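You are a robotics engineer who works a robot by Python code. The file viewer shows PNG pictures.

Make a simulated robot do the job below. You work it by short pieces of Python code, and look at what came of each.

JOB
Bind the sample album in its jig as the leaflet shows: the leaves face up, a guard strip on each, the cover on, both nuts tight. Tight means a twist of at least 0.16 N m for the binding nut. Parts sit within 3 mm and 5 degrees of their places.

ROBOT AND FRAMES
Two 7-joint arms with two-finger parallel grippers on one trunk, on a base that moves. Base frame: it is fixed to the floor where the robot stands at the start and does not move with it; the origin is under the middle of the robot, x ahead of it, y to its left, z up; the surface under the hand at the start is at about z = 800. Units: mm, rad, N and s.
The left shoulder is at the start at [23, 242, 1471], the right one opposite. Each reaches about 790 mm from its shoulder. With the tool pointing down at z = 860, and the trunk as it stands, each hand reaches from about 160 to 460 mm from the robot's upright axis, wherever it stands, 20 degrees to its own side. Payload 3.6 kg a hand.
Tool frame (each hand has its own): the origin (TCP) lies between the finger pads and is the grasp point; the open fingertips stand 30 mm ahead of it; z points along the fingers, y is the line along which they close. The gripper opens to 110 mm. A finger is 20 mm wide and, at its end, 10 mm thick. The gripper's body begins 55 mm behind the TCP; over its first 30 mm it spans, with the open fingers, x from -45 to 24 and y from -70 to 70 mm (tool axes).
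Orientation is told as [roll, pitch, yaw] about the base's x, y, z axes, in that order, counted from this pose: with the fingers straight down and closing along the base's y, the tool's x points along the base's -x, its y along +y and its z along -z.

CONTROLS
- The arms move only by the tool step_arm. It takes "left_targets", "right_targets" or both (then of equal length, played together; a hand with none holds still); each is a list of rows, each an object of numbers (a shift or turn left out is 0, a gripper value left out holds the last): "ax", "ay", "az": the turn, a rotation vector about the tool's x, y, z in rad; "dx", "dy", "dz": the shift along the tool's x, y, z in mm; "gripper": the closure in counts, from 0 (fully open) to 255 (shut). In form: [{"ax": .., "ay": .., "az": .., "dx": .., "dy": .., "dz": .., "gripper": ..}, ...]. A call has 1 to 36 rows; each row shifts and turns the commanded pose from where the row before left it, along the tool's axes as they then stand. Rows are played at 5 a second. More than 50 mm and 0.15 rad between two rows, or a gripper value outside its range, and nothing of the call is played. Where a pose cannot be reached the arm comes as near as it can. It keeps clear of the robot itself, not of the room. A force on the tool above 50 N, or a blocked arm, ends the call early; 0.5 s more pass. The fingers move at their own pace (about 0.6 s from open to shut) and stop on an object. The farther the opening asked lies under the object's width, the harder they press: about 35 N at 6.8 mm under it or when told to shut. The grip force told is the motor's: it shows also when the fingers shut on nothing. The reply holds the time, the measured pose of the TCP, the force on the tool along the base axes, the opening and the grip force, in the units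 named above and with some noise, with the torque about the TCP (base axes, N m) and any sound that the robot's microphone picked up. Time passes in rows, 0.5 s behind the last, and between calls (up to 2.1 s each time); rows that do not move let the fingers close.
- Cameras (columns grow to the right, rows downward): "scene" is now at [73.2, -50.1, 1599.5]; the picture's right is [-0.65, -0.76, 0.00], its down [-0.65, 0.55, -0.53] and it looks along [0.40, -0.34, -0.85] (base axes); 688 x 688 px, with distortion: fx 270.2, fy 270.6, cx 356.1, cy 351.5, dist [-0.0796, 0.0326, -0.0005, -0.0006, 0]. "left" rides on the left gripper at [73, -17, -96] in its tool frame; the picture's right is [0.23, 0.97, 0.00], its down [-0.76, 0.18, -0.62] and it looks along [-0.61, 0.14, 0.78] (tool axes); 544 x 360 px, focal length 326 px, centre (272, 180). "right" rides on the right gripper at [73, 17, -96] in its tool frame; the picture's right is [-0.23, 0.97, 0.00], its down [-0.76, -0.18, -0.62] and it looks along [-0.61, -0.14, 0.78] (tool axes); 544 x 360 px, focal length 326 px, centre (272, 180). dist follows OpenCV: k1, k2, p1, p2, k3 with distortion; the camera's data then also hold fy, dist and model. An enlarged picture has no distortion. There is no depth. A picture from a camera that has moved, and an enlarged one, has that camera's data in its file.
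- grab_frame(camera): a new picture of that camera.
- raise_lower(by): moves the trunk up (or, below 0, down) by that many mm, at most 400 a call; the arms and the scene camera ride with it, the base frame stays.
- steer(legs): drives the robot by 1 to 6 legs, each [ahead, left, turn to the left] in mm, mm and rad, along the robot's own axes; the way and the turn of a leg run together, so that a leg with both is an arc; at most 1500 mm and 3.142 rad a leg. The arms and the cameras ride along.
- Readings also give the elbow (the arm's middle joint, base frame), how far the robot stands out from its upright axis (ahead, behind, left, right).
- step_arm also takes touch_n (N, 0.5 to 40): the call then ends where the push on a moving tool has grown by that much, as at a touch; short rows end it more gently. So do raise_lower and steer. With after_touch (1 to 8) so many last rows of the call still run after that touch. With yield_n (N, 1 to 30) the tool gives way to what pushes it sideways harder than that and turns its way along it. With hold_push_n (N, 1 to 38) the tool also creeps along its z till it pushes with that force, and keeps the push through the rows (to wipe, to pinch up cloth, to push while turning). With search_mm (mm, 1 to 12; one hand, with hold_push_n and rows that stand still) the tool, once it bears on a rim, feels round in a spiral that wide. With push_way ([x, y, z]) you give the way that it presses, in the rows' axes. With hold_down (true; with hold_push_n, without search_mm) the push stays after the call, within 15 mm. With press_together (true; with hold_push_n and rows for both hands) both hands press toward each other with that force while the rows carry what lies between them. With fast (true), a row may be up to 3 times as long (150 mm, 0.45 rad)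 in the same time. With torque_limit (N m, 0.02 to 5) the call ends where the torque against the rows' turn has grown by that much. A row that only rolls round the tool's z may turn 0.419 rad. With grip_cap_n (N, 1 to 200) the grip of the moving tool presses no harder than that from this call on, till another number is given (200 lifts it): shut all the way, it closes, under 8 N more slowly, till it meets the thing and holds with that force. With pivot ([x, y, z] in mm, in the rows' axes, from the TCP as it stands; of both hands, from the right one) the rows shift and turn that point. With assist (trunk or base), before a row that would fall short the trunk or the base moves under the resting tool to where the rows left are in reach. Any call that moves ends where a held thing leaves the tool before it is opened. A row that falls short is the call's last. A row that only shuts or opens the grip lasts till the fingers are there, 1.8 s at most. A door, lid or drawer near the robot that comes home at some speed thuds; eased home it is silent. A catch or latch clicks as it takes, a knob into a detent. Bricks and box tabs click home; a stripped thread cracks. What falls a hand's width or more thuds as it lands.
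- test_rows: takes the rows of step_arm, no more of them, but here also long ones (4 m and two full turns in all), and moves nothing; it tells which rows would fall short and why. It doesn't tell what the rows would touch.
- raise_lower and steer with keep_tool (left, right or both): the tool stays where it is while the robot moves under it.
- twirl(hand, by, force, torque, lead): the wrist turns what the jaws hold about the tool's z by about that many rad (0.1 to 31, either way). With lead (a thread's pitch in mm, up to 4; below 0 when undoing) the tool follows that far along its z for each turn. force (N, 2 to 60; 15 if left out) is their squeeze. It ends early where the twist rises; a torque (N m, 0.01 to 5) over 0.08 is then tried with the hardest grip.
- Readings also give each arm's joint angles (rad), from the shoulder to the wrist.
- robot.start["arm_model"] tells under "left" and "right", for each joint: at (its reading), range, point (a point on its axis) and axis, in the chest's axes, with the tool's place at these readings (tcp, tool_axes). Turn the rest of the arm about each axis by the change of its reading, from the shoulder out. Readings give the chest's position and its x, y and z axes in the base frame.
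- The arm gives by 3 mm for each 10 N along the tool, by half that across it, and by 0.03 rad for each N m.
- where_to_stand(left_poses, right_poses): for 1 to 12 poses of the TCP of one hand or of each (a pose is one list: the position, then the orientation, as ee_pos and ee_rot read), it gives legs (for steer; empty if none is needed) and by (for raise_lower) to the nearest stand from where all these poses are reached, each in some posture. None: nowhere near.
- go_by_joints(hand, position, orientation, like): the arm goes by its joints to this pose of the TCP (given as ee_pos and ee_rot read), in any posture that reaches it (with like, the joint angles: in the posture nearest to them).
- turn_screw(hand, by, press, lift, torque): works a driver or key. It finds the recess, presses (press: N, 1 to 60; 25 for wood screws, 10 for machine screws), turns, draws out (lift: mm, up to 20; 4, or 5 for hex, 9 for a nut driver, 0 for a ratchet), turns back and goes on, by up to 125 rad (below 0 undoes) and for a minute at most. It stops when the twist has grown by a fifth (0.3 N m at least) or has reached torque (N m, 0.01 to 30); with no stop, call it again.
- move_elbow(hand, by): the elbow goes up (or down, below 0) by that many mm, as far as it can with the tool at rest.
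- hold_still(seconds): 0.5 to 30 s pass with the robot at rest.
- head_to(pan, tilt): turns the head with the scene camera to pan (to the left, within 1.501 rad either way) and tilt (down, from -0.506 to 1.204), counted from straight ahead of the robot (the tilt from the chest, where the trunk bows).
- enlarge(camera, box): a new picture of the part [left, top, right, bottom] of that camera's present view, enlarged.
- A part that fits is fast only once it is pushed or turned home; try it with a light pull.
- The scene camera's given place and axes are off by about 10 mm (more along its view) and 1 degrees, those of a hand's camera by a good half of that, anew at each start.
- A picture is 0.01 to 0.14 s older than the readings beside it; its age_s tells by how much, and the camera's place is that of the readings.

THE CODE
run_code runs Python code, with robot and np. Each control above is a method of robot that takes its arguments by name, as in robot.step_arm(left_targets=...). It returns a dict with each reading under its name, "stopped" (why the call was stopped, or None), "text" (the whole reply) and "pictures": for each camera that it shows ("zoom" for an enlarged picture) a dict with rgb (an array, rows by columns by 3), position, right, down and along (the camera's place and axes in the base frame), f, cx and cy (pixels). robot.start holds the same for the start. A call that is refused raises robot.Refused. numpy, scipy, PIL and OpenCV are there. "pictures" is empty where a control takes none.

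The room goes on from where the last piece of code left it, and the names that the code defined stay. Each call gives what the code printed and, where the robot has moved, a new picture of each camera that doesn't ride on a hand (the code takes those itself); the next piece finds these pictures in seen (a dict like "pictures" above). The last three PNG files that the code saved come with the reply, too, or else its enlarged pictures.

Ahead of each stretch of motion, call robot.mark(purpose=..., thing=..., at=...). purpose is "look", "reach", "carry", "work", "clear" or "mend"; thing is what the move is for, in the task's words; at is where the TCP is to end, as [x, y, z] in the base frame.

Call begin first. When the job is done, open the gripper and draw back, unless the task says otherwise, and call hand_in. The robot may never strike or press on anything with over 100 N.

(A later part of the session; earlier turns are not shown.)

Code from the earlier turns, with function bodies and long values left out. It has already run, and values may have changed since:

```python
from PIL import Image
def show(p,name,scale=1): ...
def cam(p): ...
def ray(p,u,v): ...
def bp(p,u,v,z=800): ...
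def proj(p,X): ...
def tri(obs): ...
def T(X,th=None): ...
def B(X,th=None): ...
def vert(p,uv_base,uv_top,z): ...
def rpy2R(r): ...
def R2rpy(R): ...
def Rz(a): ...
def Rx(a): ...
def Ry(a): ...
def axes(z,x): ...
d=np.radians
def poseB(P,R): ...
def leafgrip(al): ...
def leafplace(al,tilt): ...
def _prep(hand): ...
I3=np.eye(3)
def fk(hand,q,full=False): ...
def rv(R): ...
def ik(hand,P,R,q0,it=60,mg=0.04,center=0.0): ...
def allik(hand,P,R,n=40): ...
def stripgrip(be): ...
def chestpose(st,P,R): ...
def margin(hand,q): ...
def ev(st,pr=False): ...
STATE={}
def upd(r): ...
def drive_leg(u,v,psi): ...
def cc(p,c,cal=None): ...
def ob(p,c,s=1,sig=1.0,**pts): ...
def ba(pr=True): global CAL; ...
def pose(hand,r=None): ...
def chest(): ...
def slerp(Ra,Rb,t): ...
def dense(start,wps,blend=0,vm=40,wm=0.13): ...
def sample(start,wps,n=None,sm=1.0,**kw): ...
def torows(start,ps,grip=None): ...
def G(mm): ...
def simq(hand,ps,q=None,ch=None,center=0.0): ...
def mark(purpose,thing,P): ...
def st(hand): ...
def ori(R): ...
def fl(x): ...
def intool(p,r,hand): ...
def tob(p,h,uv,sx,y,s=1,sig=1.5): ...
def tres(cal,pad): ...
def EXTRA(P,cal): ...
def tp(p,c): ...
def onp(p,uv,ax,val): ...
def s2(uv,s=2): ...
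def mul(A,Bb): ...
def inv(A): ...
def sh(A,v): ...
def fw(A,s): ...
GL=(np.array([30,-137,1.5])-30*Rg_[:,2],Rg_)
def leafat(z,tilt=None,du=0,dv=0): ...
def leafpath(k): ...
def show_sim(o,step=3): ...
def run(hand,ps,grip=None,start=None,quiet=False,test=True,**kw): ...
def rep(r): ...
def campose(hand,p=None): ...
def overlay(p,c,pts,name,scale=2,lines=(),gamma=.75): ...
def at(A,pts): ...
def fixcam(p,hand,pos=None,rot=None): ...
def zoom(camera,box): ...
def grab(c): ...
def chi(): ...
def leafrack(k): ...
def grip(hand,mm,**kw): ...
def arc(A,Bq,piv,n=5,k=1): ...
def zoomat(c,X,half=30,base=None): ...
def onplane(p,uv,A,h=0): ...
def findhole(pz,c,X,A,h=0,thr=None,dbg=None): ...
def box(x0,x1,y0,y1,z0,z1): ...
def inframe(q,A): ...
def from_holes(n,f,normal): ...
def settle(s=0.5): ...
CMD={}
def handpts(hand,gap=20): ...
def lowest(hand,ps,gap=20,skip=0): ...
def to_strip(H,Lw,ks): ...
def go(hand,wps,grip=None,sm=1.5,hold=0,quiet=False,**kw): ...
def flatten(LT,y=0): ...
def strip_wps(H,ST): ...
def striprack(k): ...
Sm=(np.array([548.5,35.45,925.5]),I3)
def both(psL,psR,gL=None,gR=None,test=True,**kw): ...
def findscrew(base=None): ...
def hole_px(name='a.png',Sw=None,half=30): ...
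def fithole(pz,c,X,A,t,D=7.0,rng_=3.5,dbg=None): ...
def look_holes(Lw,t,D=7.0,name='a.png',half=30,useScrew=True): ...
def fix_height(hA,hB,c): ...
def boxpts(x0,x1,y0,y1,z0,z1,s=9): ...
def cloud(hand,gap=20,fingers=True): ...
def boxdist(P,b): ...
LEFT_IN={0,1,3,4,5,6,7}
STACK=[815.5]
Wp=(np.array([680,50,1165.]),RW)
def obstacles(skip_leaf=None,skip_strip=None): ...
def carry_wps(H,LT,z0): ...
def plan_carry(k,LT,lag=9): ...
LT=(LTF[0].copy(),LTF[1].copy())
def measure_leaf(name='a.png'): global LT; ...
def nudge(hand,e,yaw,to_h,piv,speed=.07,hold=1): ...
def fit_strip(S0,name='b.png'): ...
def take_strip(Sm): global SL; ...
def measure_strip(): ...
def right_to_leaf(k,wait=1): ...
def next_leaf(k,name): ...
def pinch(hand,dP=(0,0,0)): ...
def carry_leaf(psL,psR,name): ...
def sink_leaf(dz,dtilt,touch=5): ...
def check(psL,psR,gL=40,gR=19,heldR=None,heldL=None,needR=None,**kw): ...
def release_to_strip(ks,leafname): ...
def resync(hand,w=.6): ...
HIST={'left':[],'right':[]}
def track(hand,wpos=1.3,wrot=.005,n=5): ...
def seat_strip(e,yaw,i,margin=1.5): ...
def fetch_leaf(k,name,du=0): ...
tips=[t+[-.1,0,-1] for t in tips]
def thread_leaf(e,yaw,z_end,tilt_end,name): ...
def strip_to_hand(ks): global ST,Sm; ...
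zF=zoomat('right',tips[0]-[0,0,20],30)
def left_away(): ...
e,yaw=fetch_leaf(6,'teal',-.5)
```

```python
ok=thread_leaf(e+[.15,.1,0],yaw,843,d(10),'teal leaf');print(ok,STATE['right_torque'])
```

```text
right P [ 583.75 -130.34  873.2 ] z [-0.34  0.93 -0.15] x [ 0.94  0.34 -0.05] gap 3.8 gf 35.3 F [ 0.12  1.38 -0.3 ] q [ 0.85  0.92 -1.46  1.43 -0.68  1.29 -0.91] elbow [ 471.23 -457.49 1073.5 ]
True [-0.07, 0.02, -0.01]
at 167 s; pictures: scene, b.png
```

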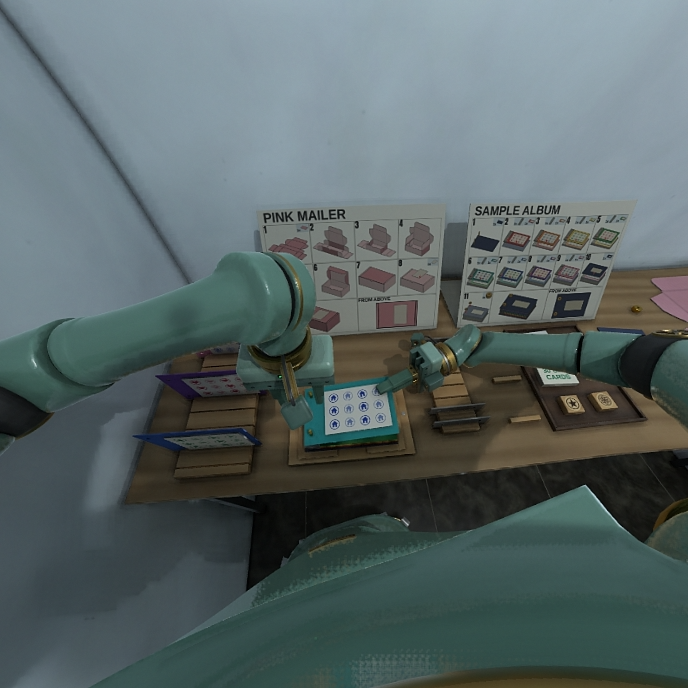

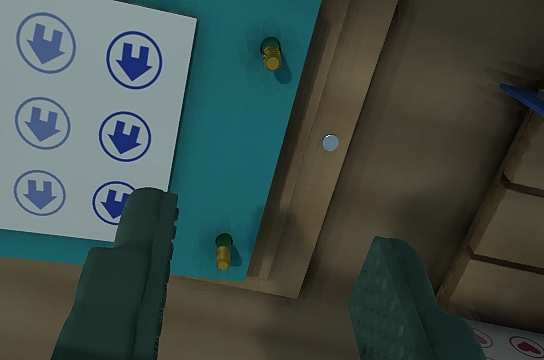

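```python
release_to_strip(6,'teal')
assert np.abs(pose('right')[0]-CMD['right'][0]).max()<3.5
strip_to_hand(6)
```

```text
hands 134 | left  | right 14:strip7 11:strip7 10:srack 6:srack 6:srack
right P [ 692.19 -313.52  850.8 ] z [-0.    0.14 -0.99] x [-0.    0.99  0.14] gap 14.1 gf 0.0 F [0.03 1.12 1.  ] q [ 1.33  1.12 -1.71  1.62 -1.98  1.21 -1.21] elbow [ 483.87 -492.87 1171.4 ]
[ 0.39 -0.85  0.59]
right P [ 692.68 -313.62  851.2 ] z [-0.    0.14 -0.99] x [-0.    0.99  0.14] gap 2.3 gf 35.0 F [-0.85 -0.07 -1.2 ] q [ 1.33  1.12 -1.71  1.62 -1.98  1.22 -1.22] elbow [ 483.87 -492.87 1171.4 ]
track right [ 0.62 -0.36  0.13 -0.23 -0.56  1.28]
hands 21 | left  | right 0:srack 13:srack
right P [503.24   2.54 924.  ] z [0.14 0.99 0.  ] x [ 0.99 -0.14  0.  ] gap 2.3 gf 34.8 F [-0.19 -0.53 -0.8 ] q [ 0.34  0.81 -1.13  2.03 -0.13  0.27 -1.05] elbow [ 390.33 -451.29 1000.9 ]
strip off [ 2.5  0.  -2.7] -2 [548.22  34.47 921.42] 0.62
at 178 s; pictures: scene, a.png, b.png
```

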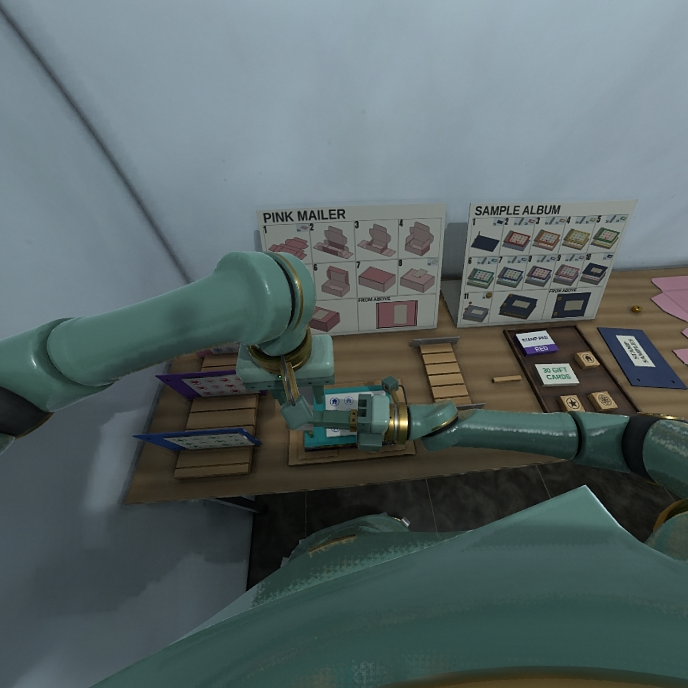

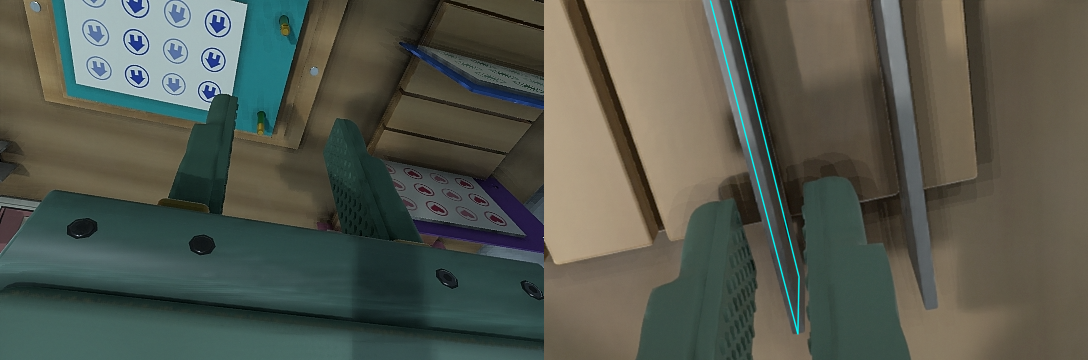

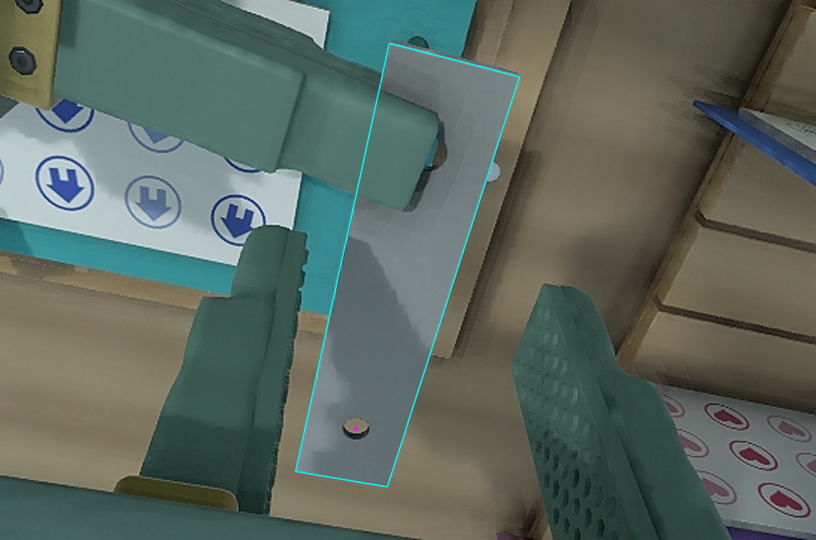

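```python
track('left')
e,yaw=take_strip(Sm);track('right');print(rv(pose('left')[1]@CMD['left'][1].T)*1000)
g,psR=right_to_leaf(1);o=simq('right',psR,center=0.002);print(np.array([x[0] for x in o])[::2,2:].T)
```

```text
track left [ 0.49 -1.25 -0.45 -1.28 -2.47  2.86]
landed off [ 0.2   0.55 -0.32]
left P [548.37  34.66 945.1 ] z [ 0.   -0.01 -1.  ] x [-1.  0. -0.] gap 26.7 gf 35.1 F [-0.47 -1.11  0.3 ] q [ 1.15  0.2  -1.31  1.85  1.93 -2.29  2.15] elbow [ 450.64  302.08 1076.5 ]
right F [0.0, 0.2, 0.4]
left P [545.97  35.3  896.2 ] z [ 0.   -0.01 -1.  ] x [-1.  0. -0.] gap 26.7 gf 34.5 F [-0.36 -0.17  0.4 ] q [ 1.    0.2  -1.3   1.79  1.73 -2.24  2.03] elbow [ 428.82  295.37 1038.1 ]
right P [492.49 -87.03 924.7 ] z [0.14 0.99 0.  ] x [ 0.99 -0.14 -0.  ] gap 19.3 gf 0.0 F [-0.18  0.14  0.1 ] q [ 0.15  1.06 -1.    2.09 -0.09  0.52 -1.2 ] elbow [ 358.05 -510.08 1057.5 ]
screw off [-0.1  -0.32  0.  ] [7.6 7.6] | holes-posts [-0.89  0.71  6.72] [0.1  1.21 7.05] spacing 80.88 1.29 0.77
strip-posts [-1.18  0.7   8.27] yaw mrad 6.2 strip in tool [ 0.7   0.17 23.11]
track right [-0.07 -0.41 -0.06  0.4  -0.18  0.72]
[-5.01 -3.99 -3.01]
[[-1.   -1.01 -1.06 -1.11 -1.19 -1.31 -1.48 -1.82 -2.11 -2.12 -2.1  -2.08]
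 [ 2.09  2.09  2.09  2.1   2.12  2.14  2.17  2.19  2.15  2.04  1.95  1.89]
 [-0.09 -0.16 -0.3  -0.44 -0.58 -0.74 -0.91 -1.05 -0.82 -0.64 -0.6  -0.58]
 [ 0.51  0.5   0.46  0.41  0.36  0.28  0.18 -0.02 -0.35 -0.48 -0.49 -0.48]
 [-1.2  -1.23 -1.29 -1.33 -1.35 -1.35 -1.31 -1.2  -1.19 -1.23 -1.24 -1.25]]
at 183 s; pictures: scene, a.png
```

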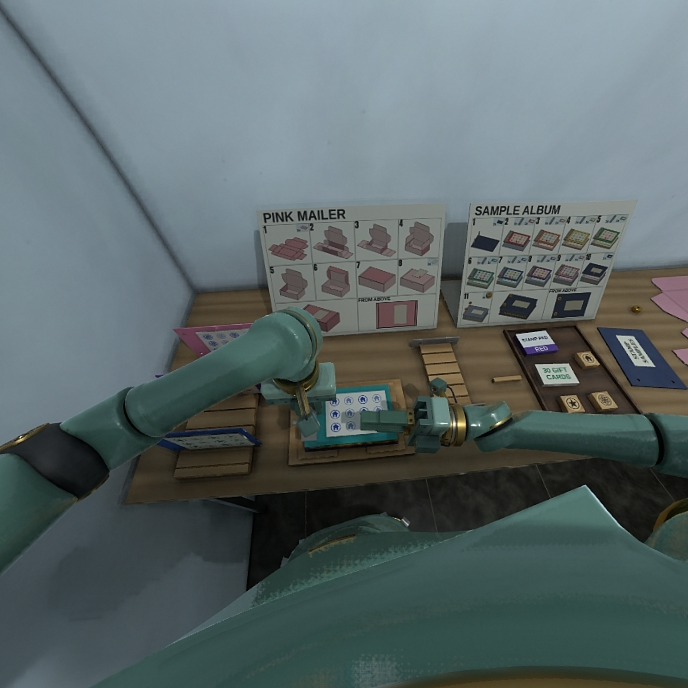

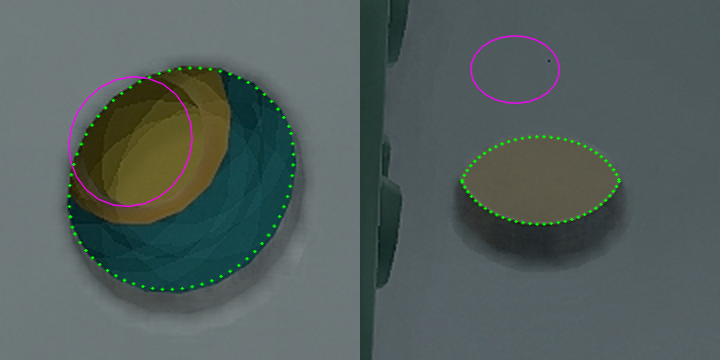

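```python
ok=seat_strip(e+[0,-.3,0],yaw*.6,4,2.0);print(ok)
def right_to_leaf(k,wait=1,extra=0,um=530):
    g=mul(leafrack(k),GL);C0=CMD['right']
    mid=(np.array([max(g[0][0],um),-25,950]),Rx(-d(extra))@g[1]);pre=fw(g,-55)
    w=arc(C0,mid,[0,0,0],3)+[(pre[0],Rx(-d(extra*.25))@pre[1],.9),(g[0],g[1],.4)]
    return g,[C0]*wait+sample(C0,w,sm=2)+[g]
for ex,um in((10,530),(15,560),(20,560)):
    g,psR=right_to_leaf(1,1,ex,um);o=simq('right',psR,center=0.002);print(len(psR),np.array([x[0] for x in o])[::2,[2,4,5]].T)
```

```text
left P [548.81  34.43 863.7 ] z [ 0.   -0.01 -1.  ] x [-1.  0. -0.] gap 26.7 gf 34.9 F [ 0.88 -0.47  3.5 ] q [ 0.93  0.19 -1.29  1.73  1.6  -2.17  1.93] elbow [ 414.39  287.27 1020.7 ]
True
25 [[-1.   -1.03 -1.11 -1.21 -1.36 -1.57 -1.92 -2.35 -2.39 -2.27 -2.2  -2.15 -2.13]
 [-0.09 -0.17 -0.32 -0.48 -0.65 -0.85 -1.04 -0.94 -0.72 -0.61 -0.61 -0.63 -0.63]
 [ 0.51  0.49  0.45  0.39  0.31  0.22  0.05 -0.23 -0.43 -0.55 -0.56 -0.53 -0.52]]
25 [[-1.   -1.04 -1.14 -1.28 -1.45 -1.67 -2.   -2.49 -2.5  -2.38 -2.28 -2.22 -2.19]
 [-0.09 -0.17 -0.34 -0.52 -0.72 -0.95 -1.19 -1.08 -0.77 -0.63 -0.62 -0.66 -0.66]
 [ 0.51  0.49  0.45  0.39  0.33  0.25  0.11 -0.24 -0.45 -0.61 -0.62 -0.59 -0.57]]
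26 [[-1.   -1.05 -1.16 -1.31 -1.5  -1.74 -2.08 -2.53 -2.52 -2.4  -2.27 -2.19 -2.15]
 [-0.09 -0.17 -0.35 -0.53 -0.75 -0.98 -1.23 -1.05 -0.61 -0.53 -0.54 -0.6  -0.64]
 [ 0.51  0.49  0.44  0.39  0.33  0.26  0.12 -0.21 -0.32 -0.51 -0.59 -0.56 -0.53]]
at 185 s; pictures: scene, b.png
```

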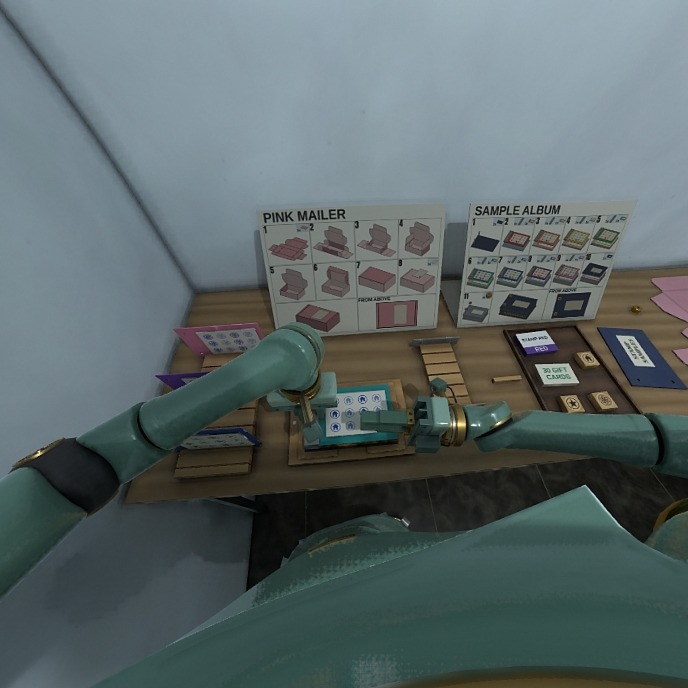

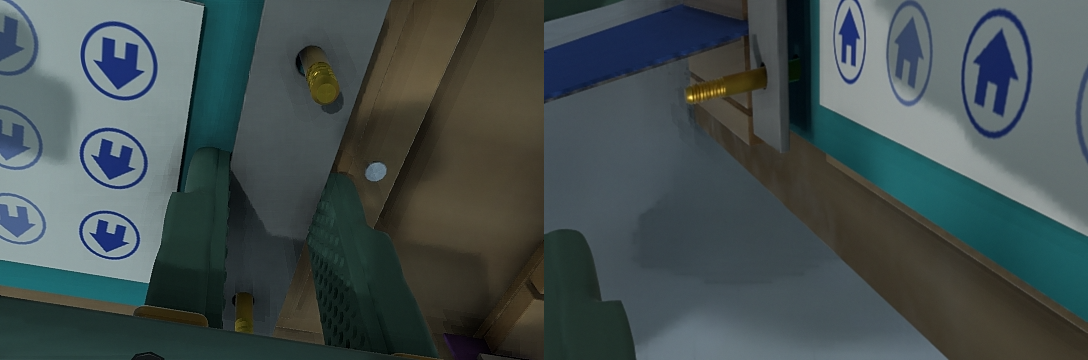

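```python
g,_=right_to_leaf(1)
mark('reach','blue leaf',g[0])
r=upd(robot.move_elbow(hand='right',by=-35));rep(r);st('right');print(pose('right')[0]-CMD['right'][0],rv(pose('right')[1]@CMD['right'][1].T)*1000)
g,psR=right_to_leaf(1);o=simq('right',psR,center=0.002);print(np.array([x[0] for x in o])[::2,[2,4,5]].T)
if min(x[0][5] for x in o)>.15:
    HIST['right']=HIST['right'][-1:];track('right');next_leaf(1,'blue')
```

```text
right P [492.49 -87.03 924.8 ] z [0.14 0.99 0.  ] x [ 0.99 -0.14 -0.  ] gap 19.3 gf 0.1 F [ 0.09 -0.18 -0.2 ] q [-0.12  0.92 -0.64  2.09 -0.64  0.57 -0.74] elbow [ 311.35 -499.09 1023.1 ]
[ 0.72 -1.03 -0.14] [1.2  2.98 3.09]
[[-0.64 -0.66 -0.7  -0.76 -0.82 -0.91 -1.   -1.09 -1.13 -1.13 -1.15 -1.15]
 [-0.64 -0.7  -0.83 -0.96 -1.11 -1.28 -1.49 -1.78 -2.21 -2.43 -2.47 -2.48]
 [ 0.57  0.57  0.56  0.54  0.52  0.48  0.44  0.43  0.5   0.58  0.59  0.58]]
track right [ 0.66 -0.94 -0.18  1.89  2.09  2.3 ]
hands 34 | left 0:stack 5:stack | right 
min q6 0.43 [ 0.5   0.37 -1.15  1.89 -2.48  0.59 -0.55]
left P [ 677.48   51.43 1166.3 ] z [ 0.77 -0.   -0.64] x [-0.64  0.   -0.77] gap 43.8 gf 0.1 F [ 0.53 -0.19 -0.4 ] q [ 1.39  0.18 -1.08  1.97  1.39 -2.32  1.98] elbow [ 483.27  303.15 1151.3 ]
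right P [498.4  140.13 902.4 ] z [ 0.03  0.94 -0.34] x [-0.07  0.34  0.94] gap 19.3 gf 0.0 F [-0.04 -1.56  0.7 ] q [ 0.47  0.35 -1.11  1.89 -2.49  0.61 -0.59] elbow [ 415.71 -316.41  950.2 ]
[ 0.22  0.82 -1.82]
at 192 s; pictures: scene, a.png
```

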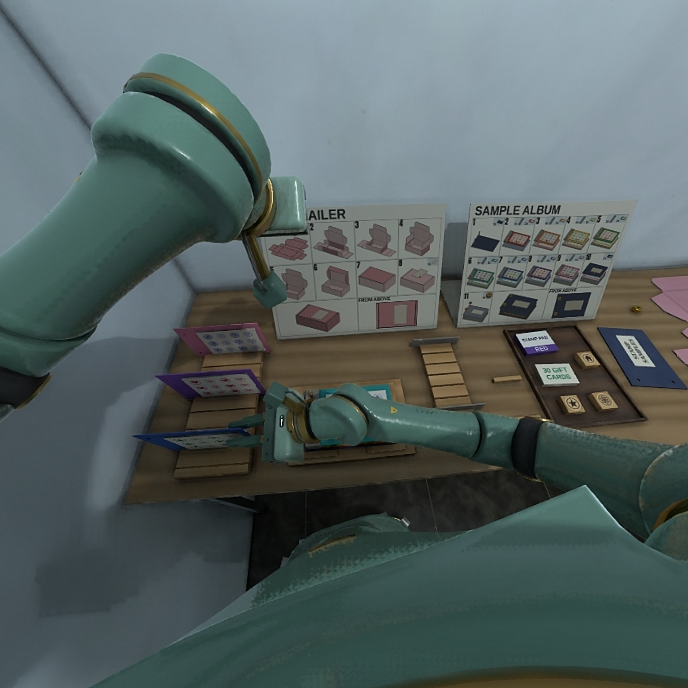

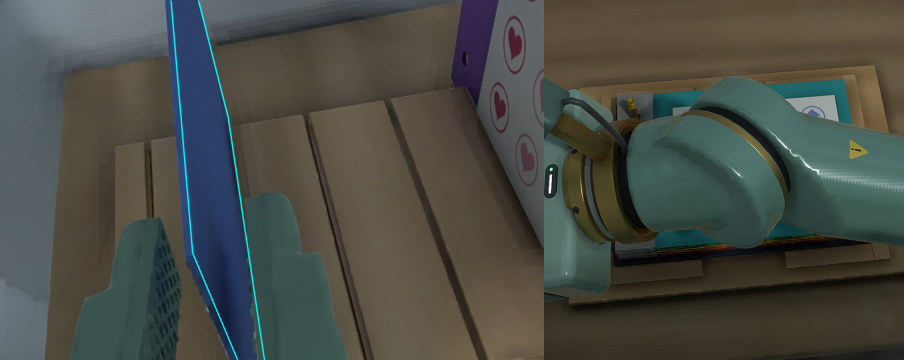

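```python
LT=mul(LT,(np.array([1.5,0,-1.2]),I3))
def fetch_leaf(k,name,du=0):
    r=pinch('right',[du,0,0]);assert 3<STATE['right_finger_gap']<5.5;LEFT_IN.discard(k);track('right')
    psL,psR,m=plan_carry(k,LT);assert m>20
    o=simq('right',psR,center=0.002);print('min q6',min(x[0][5] for x in o).round(2))
    e,yaw=carry_leaf(psL,psR,name)
    assert np.abs(e[:2]).max()<6 and 4<e[2]<14
    r=nudge('right',e-[.3,0,0],yaw,3.5,LT[0])
    e,yaw,Lw=measure_leaf()
    zF=zoomat('right',tips[0],30)
    a=np.array(Image.open('a.png'));Image.fromarray(np.hstack([a,zF['rgb'][:,100:450]])).save('a.png')
    return e,yaw
e,yaw=fetch_leaf(1,'blue',-.5)
```

```text
right P [497.27 139.48 903.3 ] z [ 0.02  0.94 -0.34] x [-0.08  0.34  0.94] gap 4.1 gf 34.8 F [-1.42  0.44 -1.1 ] q [ 0.48  0.35 -1.12  1.89 -2.47  0.61 -0.6 ] elbow [ 420.13 -318.31  954.  ]
track right [-0.36 -0.01 -0.47 -1.24  0.21  1.88]
26
hands 45 | left  | right 0:lrack 14:lrack 9:post0 6:post0 6:post0 6:post0 6:post0
min q6 0.51
left P [521.51  37.74 993.9 ] z [ 0.  0. -1.] x [-1.  0. -0.] gap 43.8 gf 0.1 F [-0.28  1.3   0.4 ] q [ 1.29  0.23 -1.34  2.    2.13 -2.33  2.34] elbow [ 470.14  312.78 1114.7 ]
right P [ 583.53 -128.68  901.  ] z [-0.33  0.93 -0.14] x [ 0.94  0.33 -0.04] gap 4.1 gf 35.1 F [ 0.22 -0.23 -0.6 ] q [ 0.54  0.9  -0.93  1.54 -1.02  1.38 -0.67] elbow [ 432.53 -467.05 1038.9 ]
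screw off [-0.27 -0.13  0.  ] [7.5 7.6] | holes-posts [ 1.35 -0.79  8.93] [ 1.1  -1.55  9.55] spacing 79.64 1.21 0.87
leaf-posts [ 1.67 -1.08  8.24] yaw mrad -9.5 by readings [1.11 1.46 8.79]
screw off [-0.03  0.01  0.  ] [7.7 7.6] | holes-posts [-0.07 -0.03  3.94] [ 0.03 -0.1   4.37] spacing 80.0 1.42 0.99
leaf-posts [-0.02 -0.06  4.16] yaw mrad -1.0 by readings [-1.66  1.07  3.96]
at 199 s; pictures: scene, b.png, a.png
```

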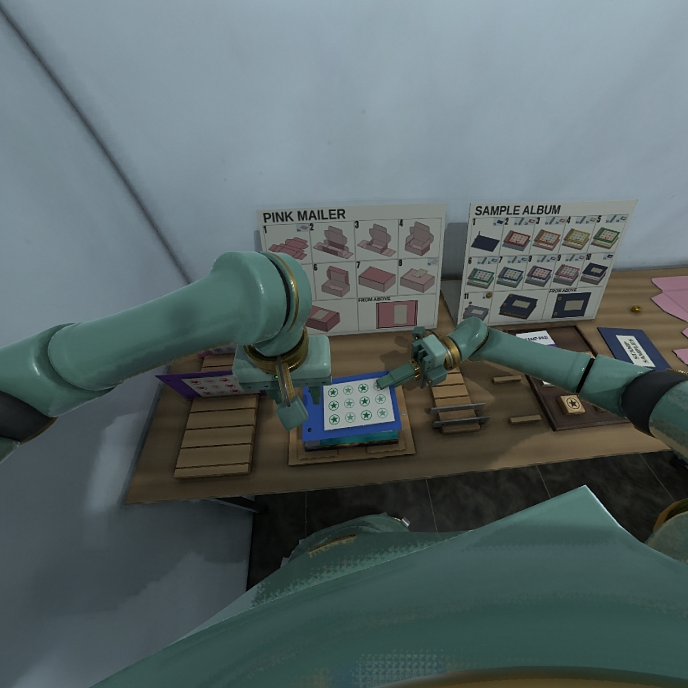

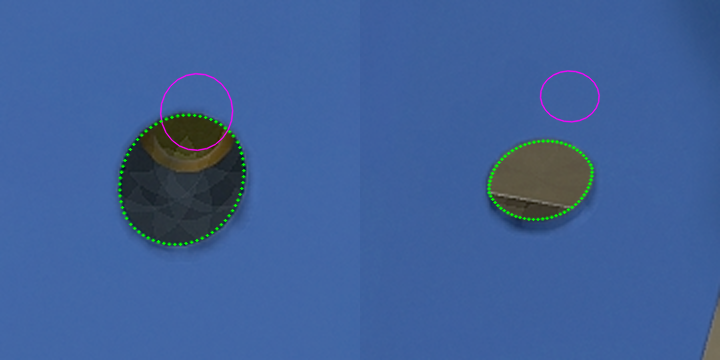

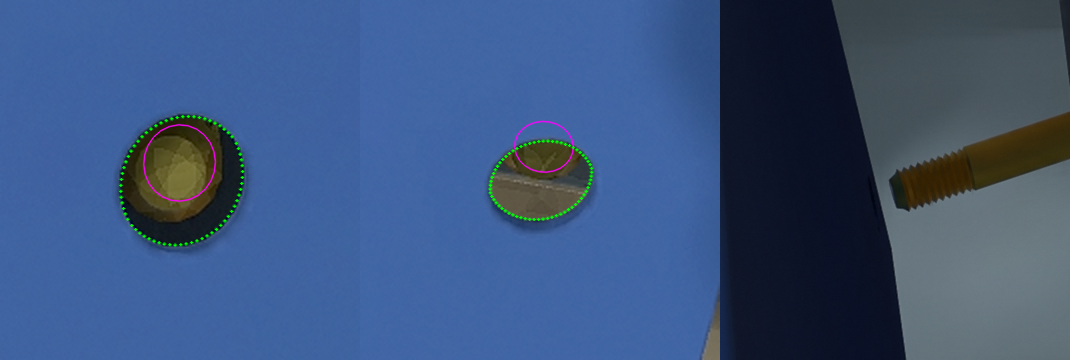

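```python
ok=thread_leaf(e+[-.45,.25,0],yaw,844,d(9.5),'blue leaf');print(ok,STATE['right_torque'])
```

```text
right P [ 584.47 -128.35  873.9 ] z [-0.34  0.93 -0.14] x [ 0.94  0.34 -0.05] gap 4.1 gf 35.1 F [-0.4  -0.08  0.  ] q [ 0.55  0.84 -0.96  1.44 -1.06  1.42 -0.74] elbow [ 435.91 -453.09 1030.6 ]
True [-0.01, -0.01, -0.01]
at 201 s; pictures: scene, b.png
```

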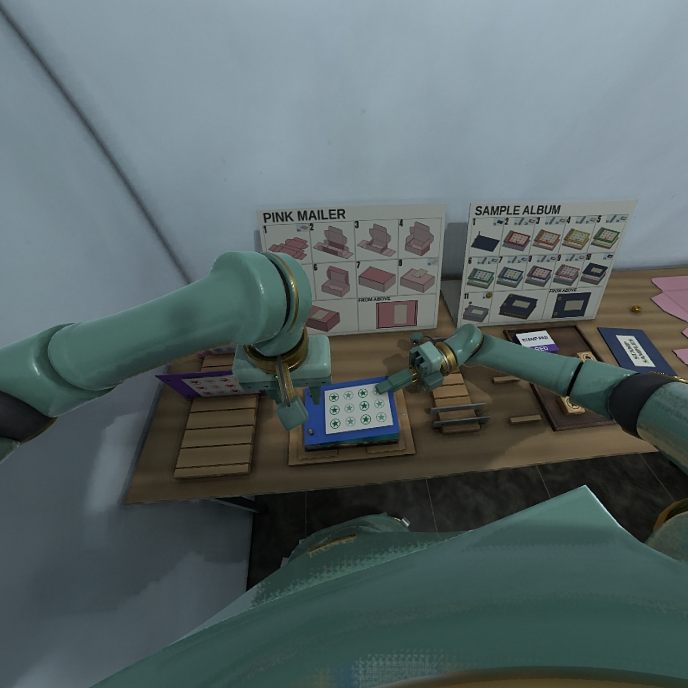

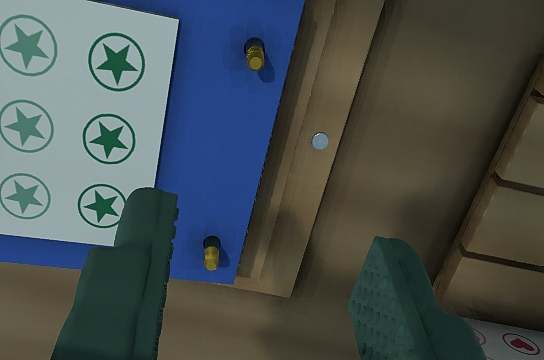

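```python
release_to_strip(7,'blue')
assert np.abs(pose('right')[0]-CMD['right'][0]).max()<3.5
strip_to_hand(7)
```

```text
hands 135 | left  | right 12:stack 13:stack 10:srack 6:srack 6:srack
right P [ 718.45 -313.45  851.  ] z [ 0.    0.14 -0.99] x [0.01 0.99 0.14] gap 13.9 gf 0.1 F [-0.59 -0.16  0.  ] q [ 1.05  1.05 -1.28  1.51 -2.15  1.42 -1.36] elbow [ 483.34 -479.98 1130.9 ]
[-3.35 -0.78  0.79]
right P [ 722.38 -314.04  851.2 ] z [ 0.01  0.14 -0.99] x [0.   0.99 0.14] gap 2.4 gf 35.1 F [ 4.23  1.1  -0.8 ] q [ 1.05  1.05 -1.28  1.5  -2.16  1.41 -1.36] elbow [ 483.34 -479.98 1130.9 ]
track right [ 0.03 -0.55  0.89 -0.97 -2.84 -1.07]
hands 21 | left  | right 0:srack 13:srack
right P [503.63   3.82 925.7 ] z [0.14 0.99 0.  ] x [ 0.99 -0.14  0.  ] gap 2.4 gf 35.4 F [-0.26  0.54 -0.7 ] q [ 0.18  0.73 -0.93  2.03 -0.76  0.31 -0.5 ] elbow [ 357.55 -438.18  983.  ]
strip off [ 1.8 -0.9 -1.4] 0 [548.22  35.44 924.38] 0.65
at 212 s; pictures: scene, a.png, b.png
```

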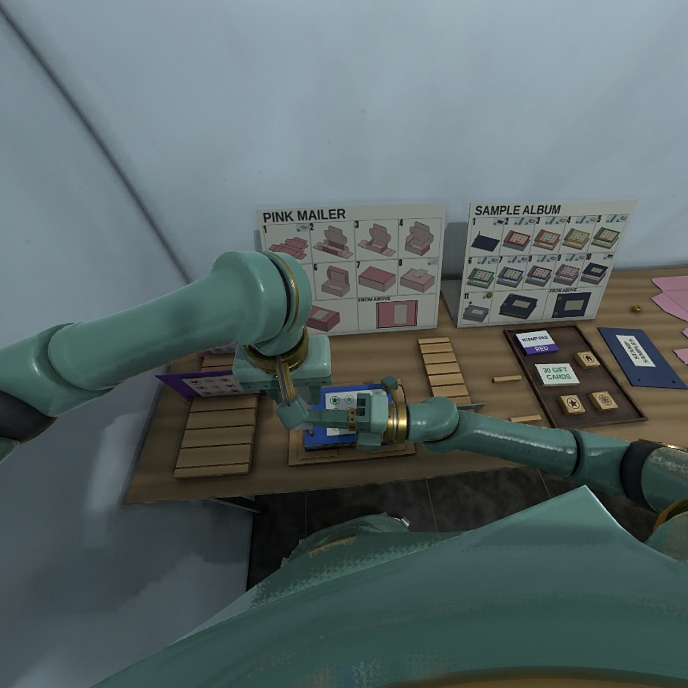

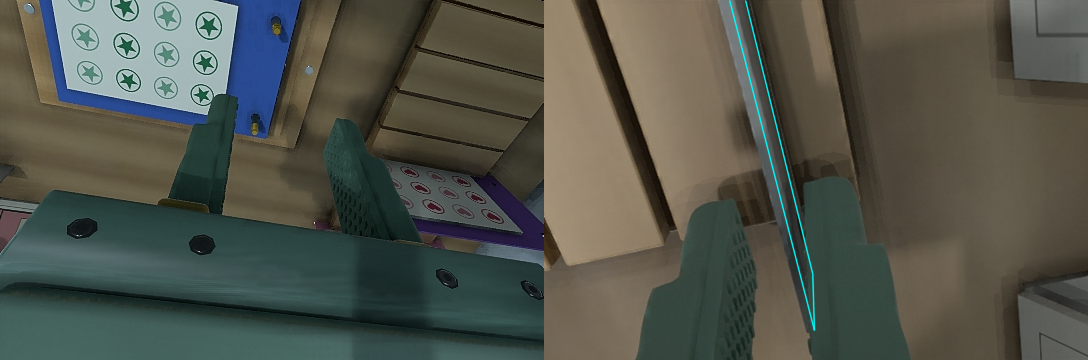

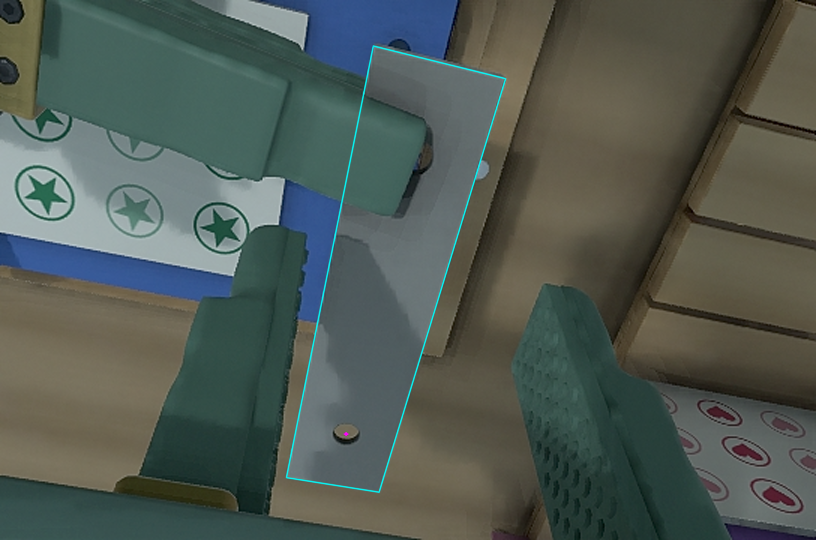

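```python
track('left')
e,yaw=take_strip(Sm);track('right');print(rv(pose('left')[1]@CMD['left'][1].T)*1000)
```

```text
track left [ 0.1   0.53 -0.07  0.98 -1.49 -0.88]
landed off [0.27 0.61 0.72]
left P [548.89  35.9  949.5 ] z [ 0.01  0.   -1.  ] x [-1.  0. -0.] gap 26.7 gf 34.8 F [ 0.12 -0.5   0.  ] q [ 1.14  0.2  -1.3   1.86  1.95 -2.34  2.18] elbow [ 451.44  300.36 1074.9 ]
right F [0.1, 0.7, 1.0]
left P [547.33  34.51 894.1 ] z [ 0.  0. -1.] x [-1.  0. -0.] gap 26.7 gf 34.8 F [-0.08  0.4   1.3 ] q [ 0.98  0.19 -1.27  1.79  1.73 -2.29  2.04] elbow [ 424.61  295.16 1033.8 ]
right P [491.69 -85.08 925.7 ] z [0.15 0.99 0.  ] x [ 0.99 -0.15  0.  ] gap 19.1 gf 0.1 F [0.25 0.89 0.3 ] q [-0.13  0.91 -0.62  2.09 -0.66  0.56 -0.73] elbow [ 305.98 -497.3  1023.2 ]
screw off [ 0.01 -0.74  0.  ] [7.5 7.7] | holes-posts [-0.02  0.21  4.66] [-0.43  0.48  4.91] spacing 79.48 1.43 0.91
strip-posts [0.24 0.5  3.96] yaw mrad 3.3 strip in tool [ 0.52  0.16 25.33]
track right [-0.01  0.29  0.16  0.21 -0.24 -1.54]
[ 3. -3. -3.]
at 216 s; pictures: scene, a.png
```

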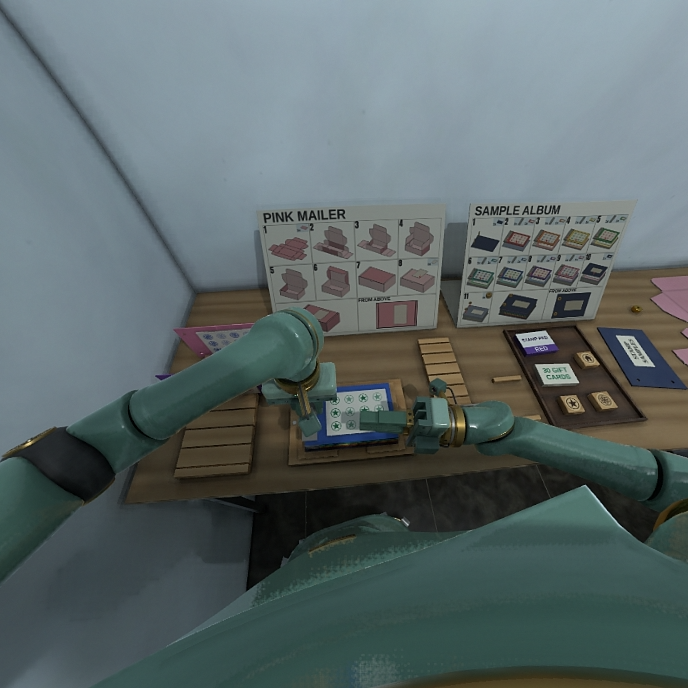

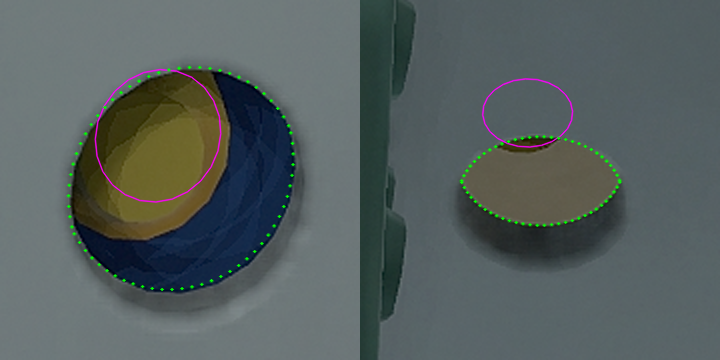

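```python
ok=seat_strip(e+[-.55,.2,0],yaw*.6,5,2.5);print(ok)
if ok: next_leaf(4,'purple')
```

```text
left P [545.95  32.75 871.2 ] z [ 0.01  0.   -1.  ] x [-1.  0. -0.] gap 26.7 gf 35.1 F [ 0.92  0.87 -0.4 ] q [ 0.92  0.18 -1.27  1.75  1.63 -2.23  1.96] elbow [ 415.04  286.14 1019.7 ]
True
hands 32 | left 1:stack 9:stack | right 
min q6 0.52 [ 0.77  0.35 -1.16  1.56 -1.8   0.52 -1.02]
left P [ 679.4    49.46 1166.2 ] z [ 0.77 -0.01 -0.64] x [-0.64 -0.   -0.77] gap 43.7 gf 0.0 F [ 0.11  0.71 -0.4 ] q [ 1.36  0.16 -1.05  1.96  1.37 -2.33  1.96] elbow [ 482.29  297.72 1140.8 ]
right P [613.64 140.33 904.6 ] z [ 0.03  0.94 -0.34] x [-0.07  0.34  0.94] gap 19.1 gf 0.1 F [ 0.22 -0.01  1.  ] q [ 0.75  0.34 -1.14  1.55 -1.82  0.54 -1.02] elbow [ 487.43 -297.65  992.1 ]
[1.32 1.02 0.38]
at 223 s; pictures: scene, b.png, a.png
```

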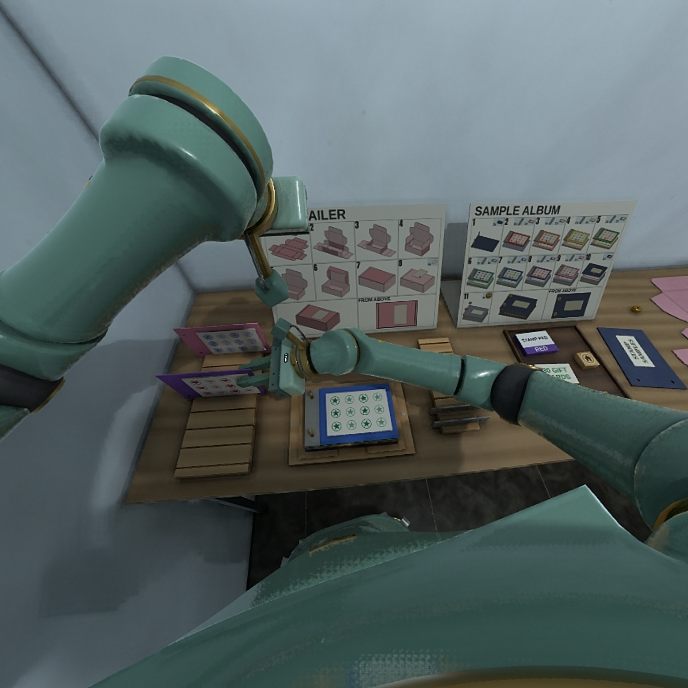

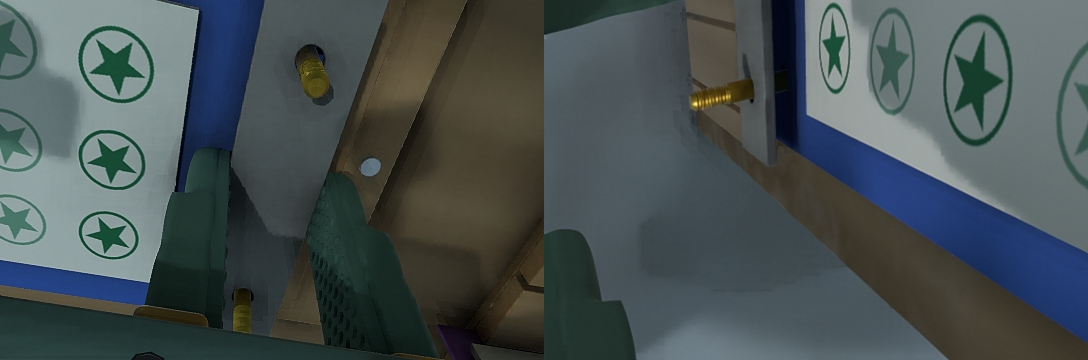

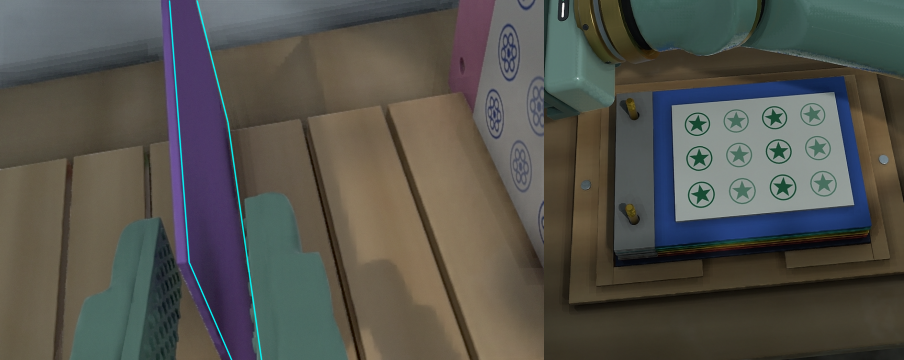

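```python
e,yaw=fetch_leaf(4,'purple',-1.2)
```

```text
right P [610.94 141.38 903.3 ] z [ 0.02  0.94 -0.34] x [-0.07  0.34  0.94] gap 4.0 gf 34.5 F [-1.06  0.61 -0.4 ] q [ 0.75  0.34 -1.14  1.55 -1.82  0.55 -1.03] elbow [ 487.43 -297.65  992.1 ]
track right [-0.13  0.47 -0.34 -0.93  0.39  0.63]
26
hands 58 | left  | right 0:lrack 14:lrack 9:post0 6:post0 6:post0 6:post0 6:post0
min q6 0.55
left P [520.13  36.21 996.3 ] z [ 0. -0. -1.] x [-1.  0. -0.] gap 43.7 gf 0.1 F [-1.11  0.47  0.5 ] q [ 1.31  0.23 -1.35  2.    2.13 -2.31  2.34] elbow [ 469.15  312.54 1120.5 ]
right P [ 583.07 -129.12  899.4 ] z [-0.33  0.93 -0.13] x [ 0.94  0.33 -0.04] gap 3.9 gf 34.5 F [-0.39  0.59 -0.2 ] q [ 0.57  0.91 -0.99  1.53 -0.98  1.36 -0.7 ] elbow [ 434.71 -465.58 1045.7 ]
screw off [-0.48 -0.37  0.  ] [7.5 7.6] | holes-posts [-0.65 -1.07  8.49] [-0.75 -1.74  8.65] spacing 79.8 1.41 0.89
leaf-posts [-0.46 -1.35  8.01] yaw mrad -8.3 by readings [0.38 1.12 8.11]
screw off [-0.31 -0.4   0.  ] [7.5 7.6] | holes-posts [ 0.45 -0.38  4.73] [ 0.19 -0.37  4.94] spacing 79.64 1.44 0.98
leaf-posts [ 0.76 -0.28  3.8 ] yaw mrad 0.2 by readings [1.98 1.16 4.54]
at 230 s; pictures: scene, b.png, a.png
```

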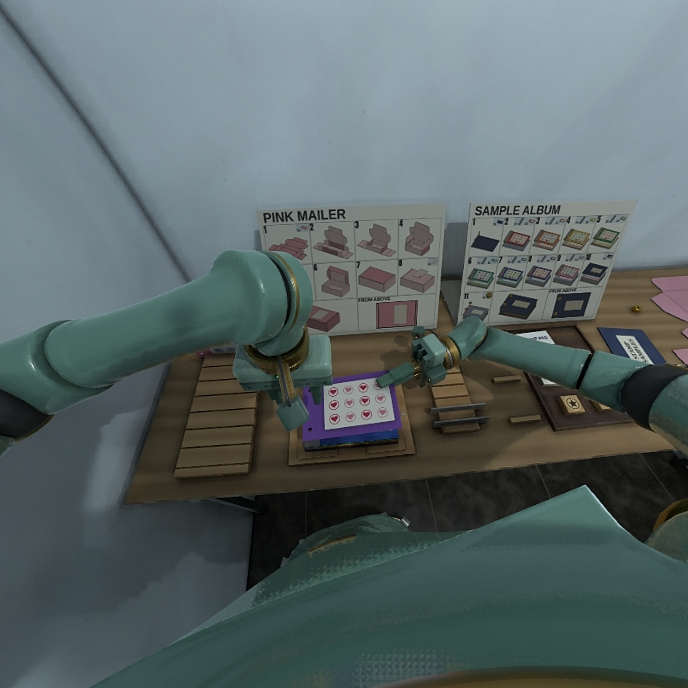

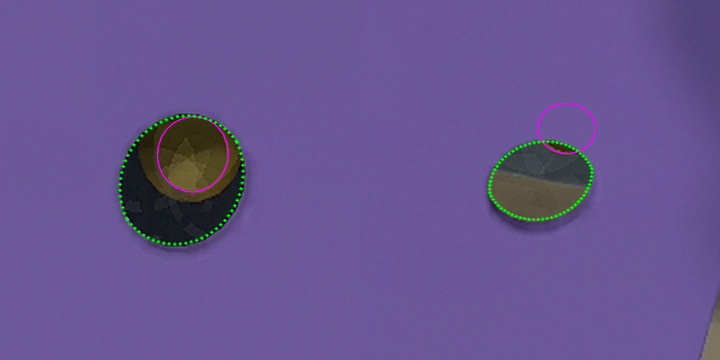

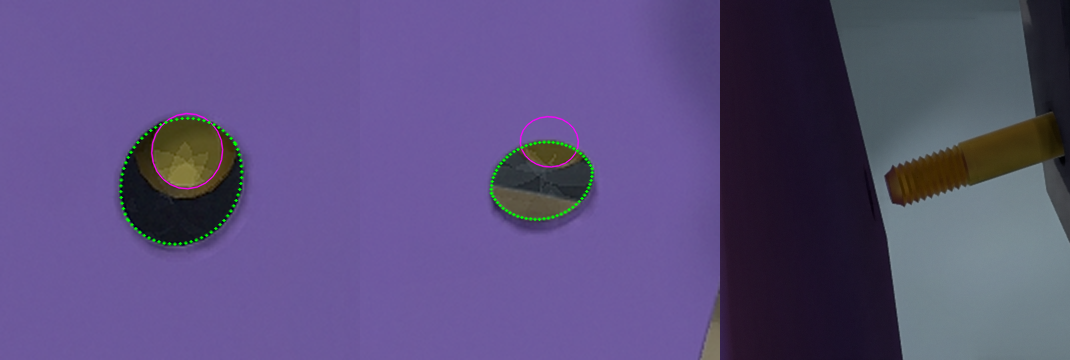

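```python
ok=thread_leaf(e,yaw,847,d(9),'purple leaf');print(ok,STATE['right_torque'])
```

```text
right P [ 583.61 -128.86  873.4 ] z [-0.34  0.93 -0.13] x [ 0.94  0.34 -0.04] gap 3.9 gf 35.7 F [ 1.1   0.96 -1.  ] q [ 0.58  0.85 -1.02  1.43 -1.    1.41 -0.78] elbow [ 442.   -452.88 1038.2 ]
True [-0.03, 0.01, -0.01]
at 233 s; pictures: scene, b.png
```

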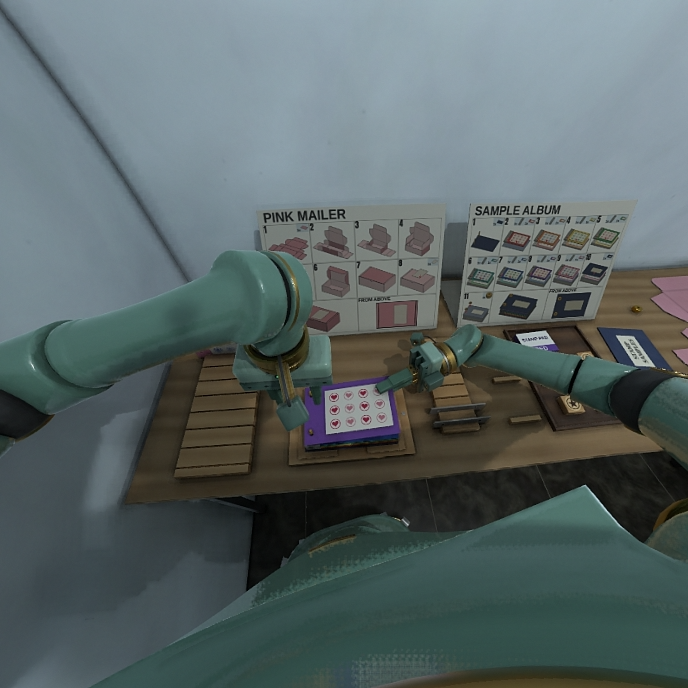

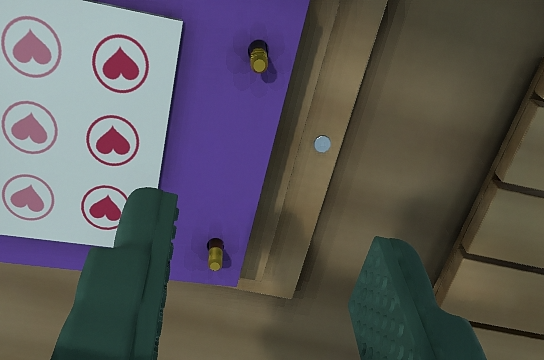

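```python
release_to_strip(1,'purple')
assert np.abs(pose('right')[0]-CMD['right'][0]).max()<4
strip_to_hand(1)
```

```text
hands 134 | left  | right 9:stack 10:stack 11:strip0 10:srack 6:srack 6:srack
right P [ 540.3  -312.37  849.1 ] z [ 0.    0.14 -0.99] x [0.   0.99 0.14] gap 13.9 gf 0.0 F [-0.32 -0.26  0.6 ] q [ 0.69  1.42 -1.24  2.19 -2.34  1.19 -0.87] elbow [ 391.16 -546.46 1169.9 ]
[-1.5   0.3  -1.11]
right P [ 542.28 -312.11  851.4 ] z [ 0.01  0.14 -0.99] x [0.   0.99 0.14] gap 2.1 gf 35.0 F [ 3.21 -0.48  0.8 ] q [ 0.69  1.42 -1.23  2.19 -2.34  1.19 -0.87] elbow [ 391.16 -546.46 1169.9 ]
track right [ 0.07  0.24  0.21 -0.29 -1.54 -0.4 ]
hands 21 | left  | right 0:srack 13:srack
right P [505.7    4.13 925.1 ] z [0.14 0.99 0.  ] x [ 0.99 -0.14 -0.01] gap 2.1 gf 35.2 F [0.29 0.8  0.4 ] q [ 0.25  0.77 -1.01  2.03 -0.52  0.28 -0.69] elbow [ 372.87 -444.46  993.1 ]
strip off [-2.  -1.2 -3. ] 0 [545.56  34.93 922.  ] 0.61
at 244 s; pictures: scene, a.png, b.png
```

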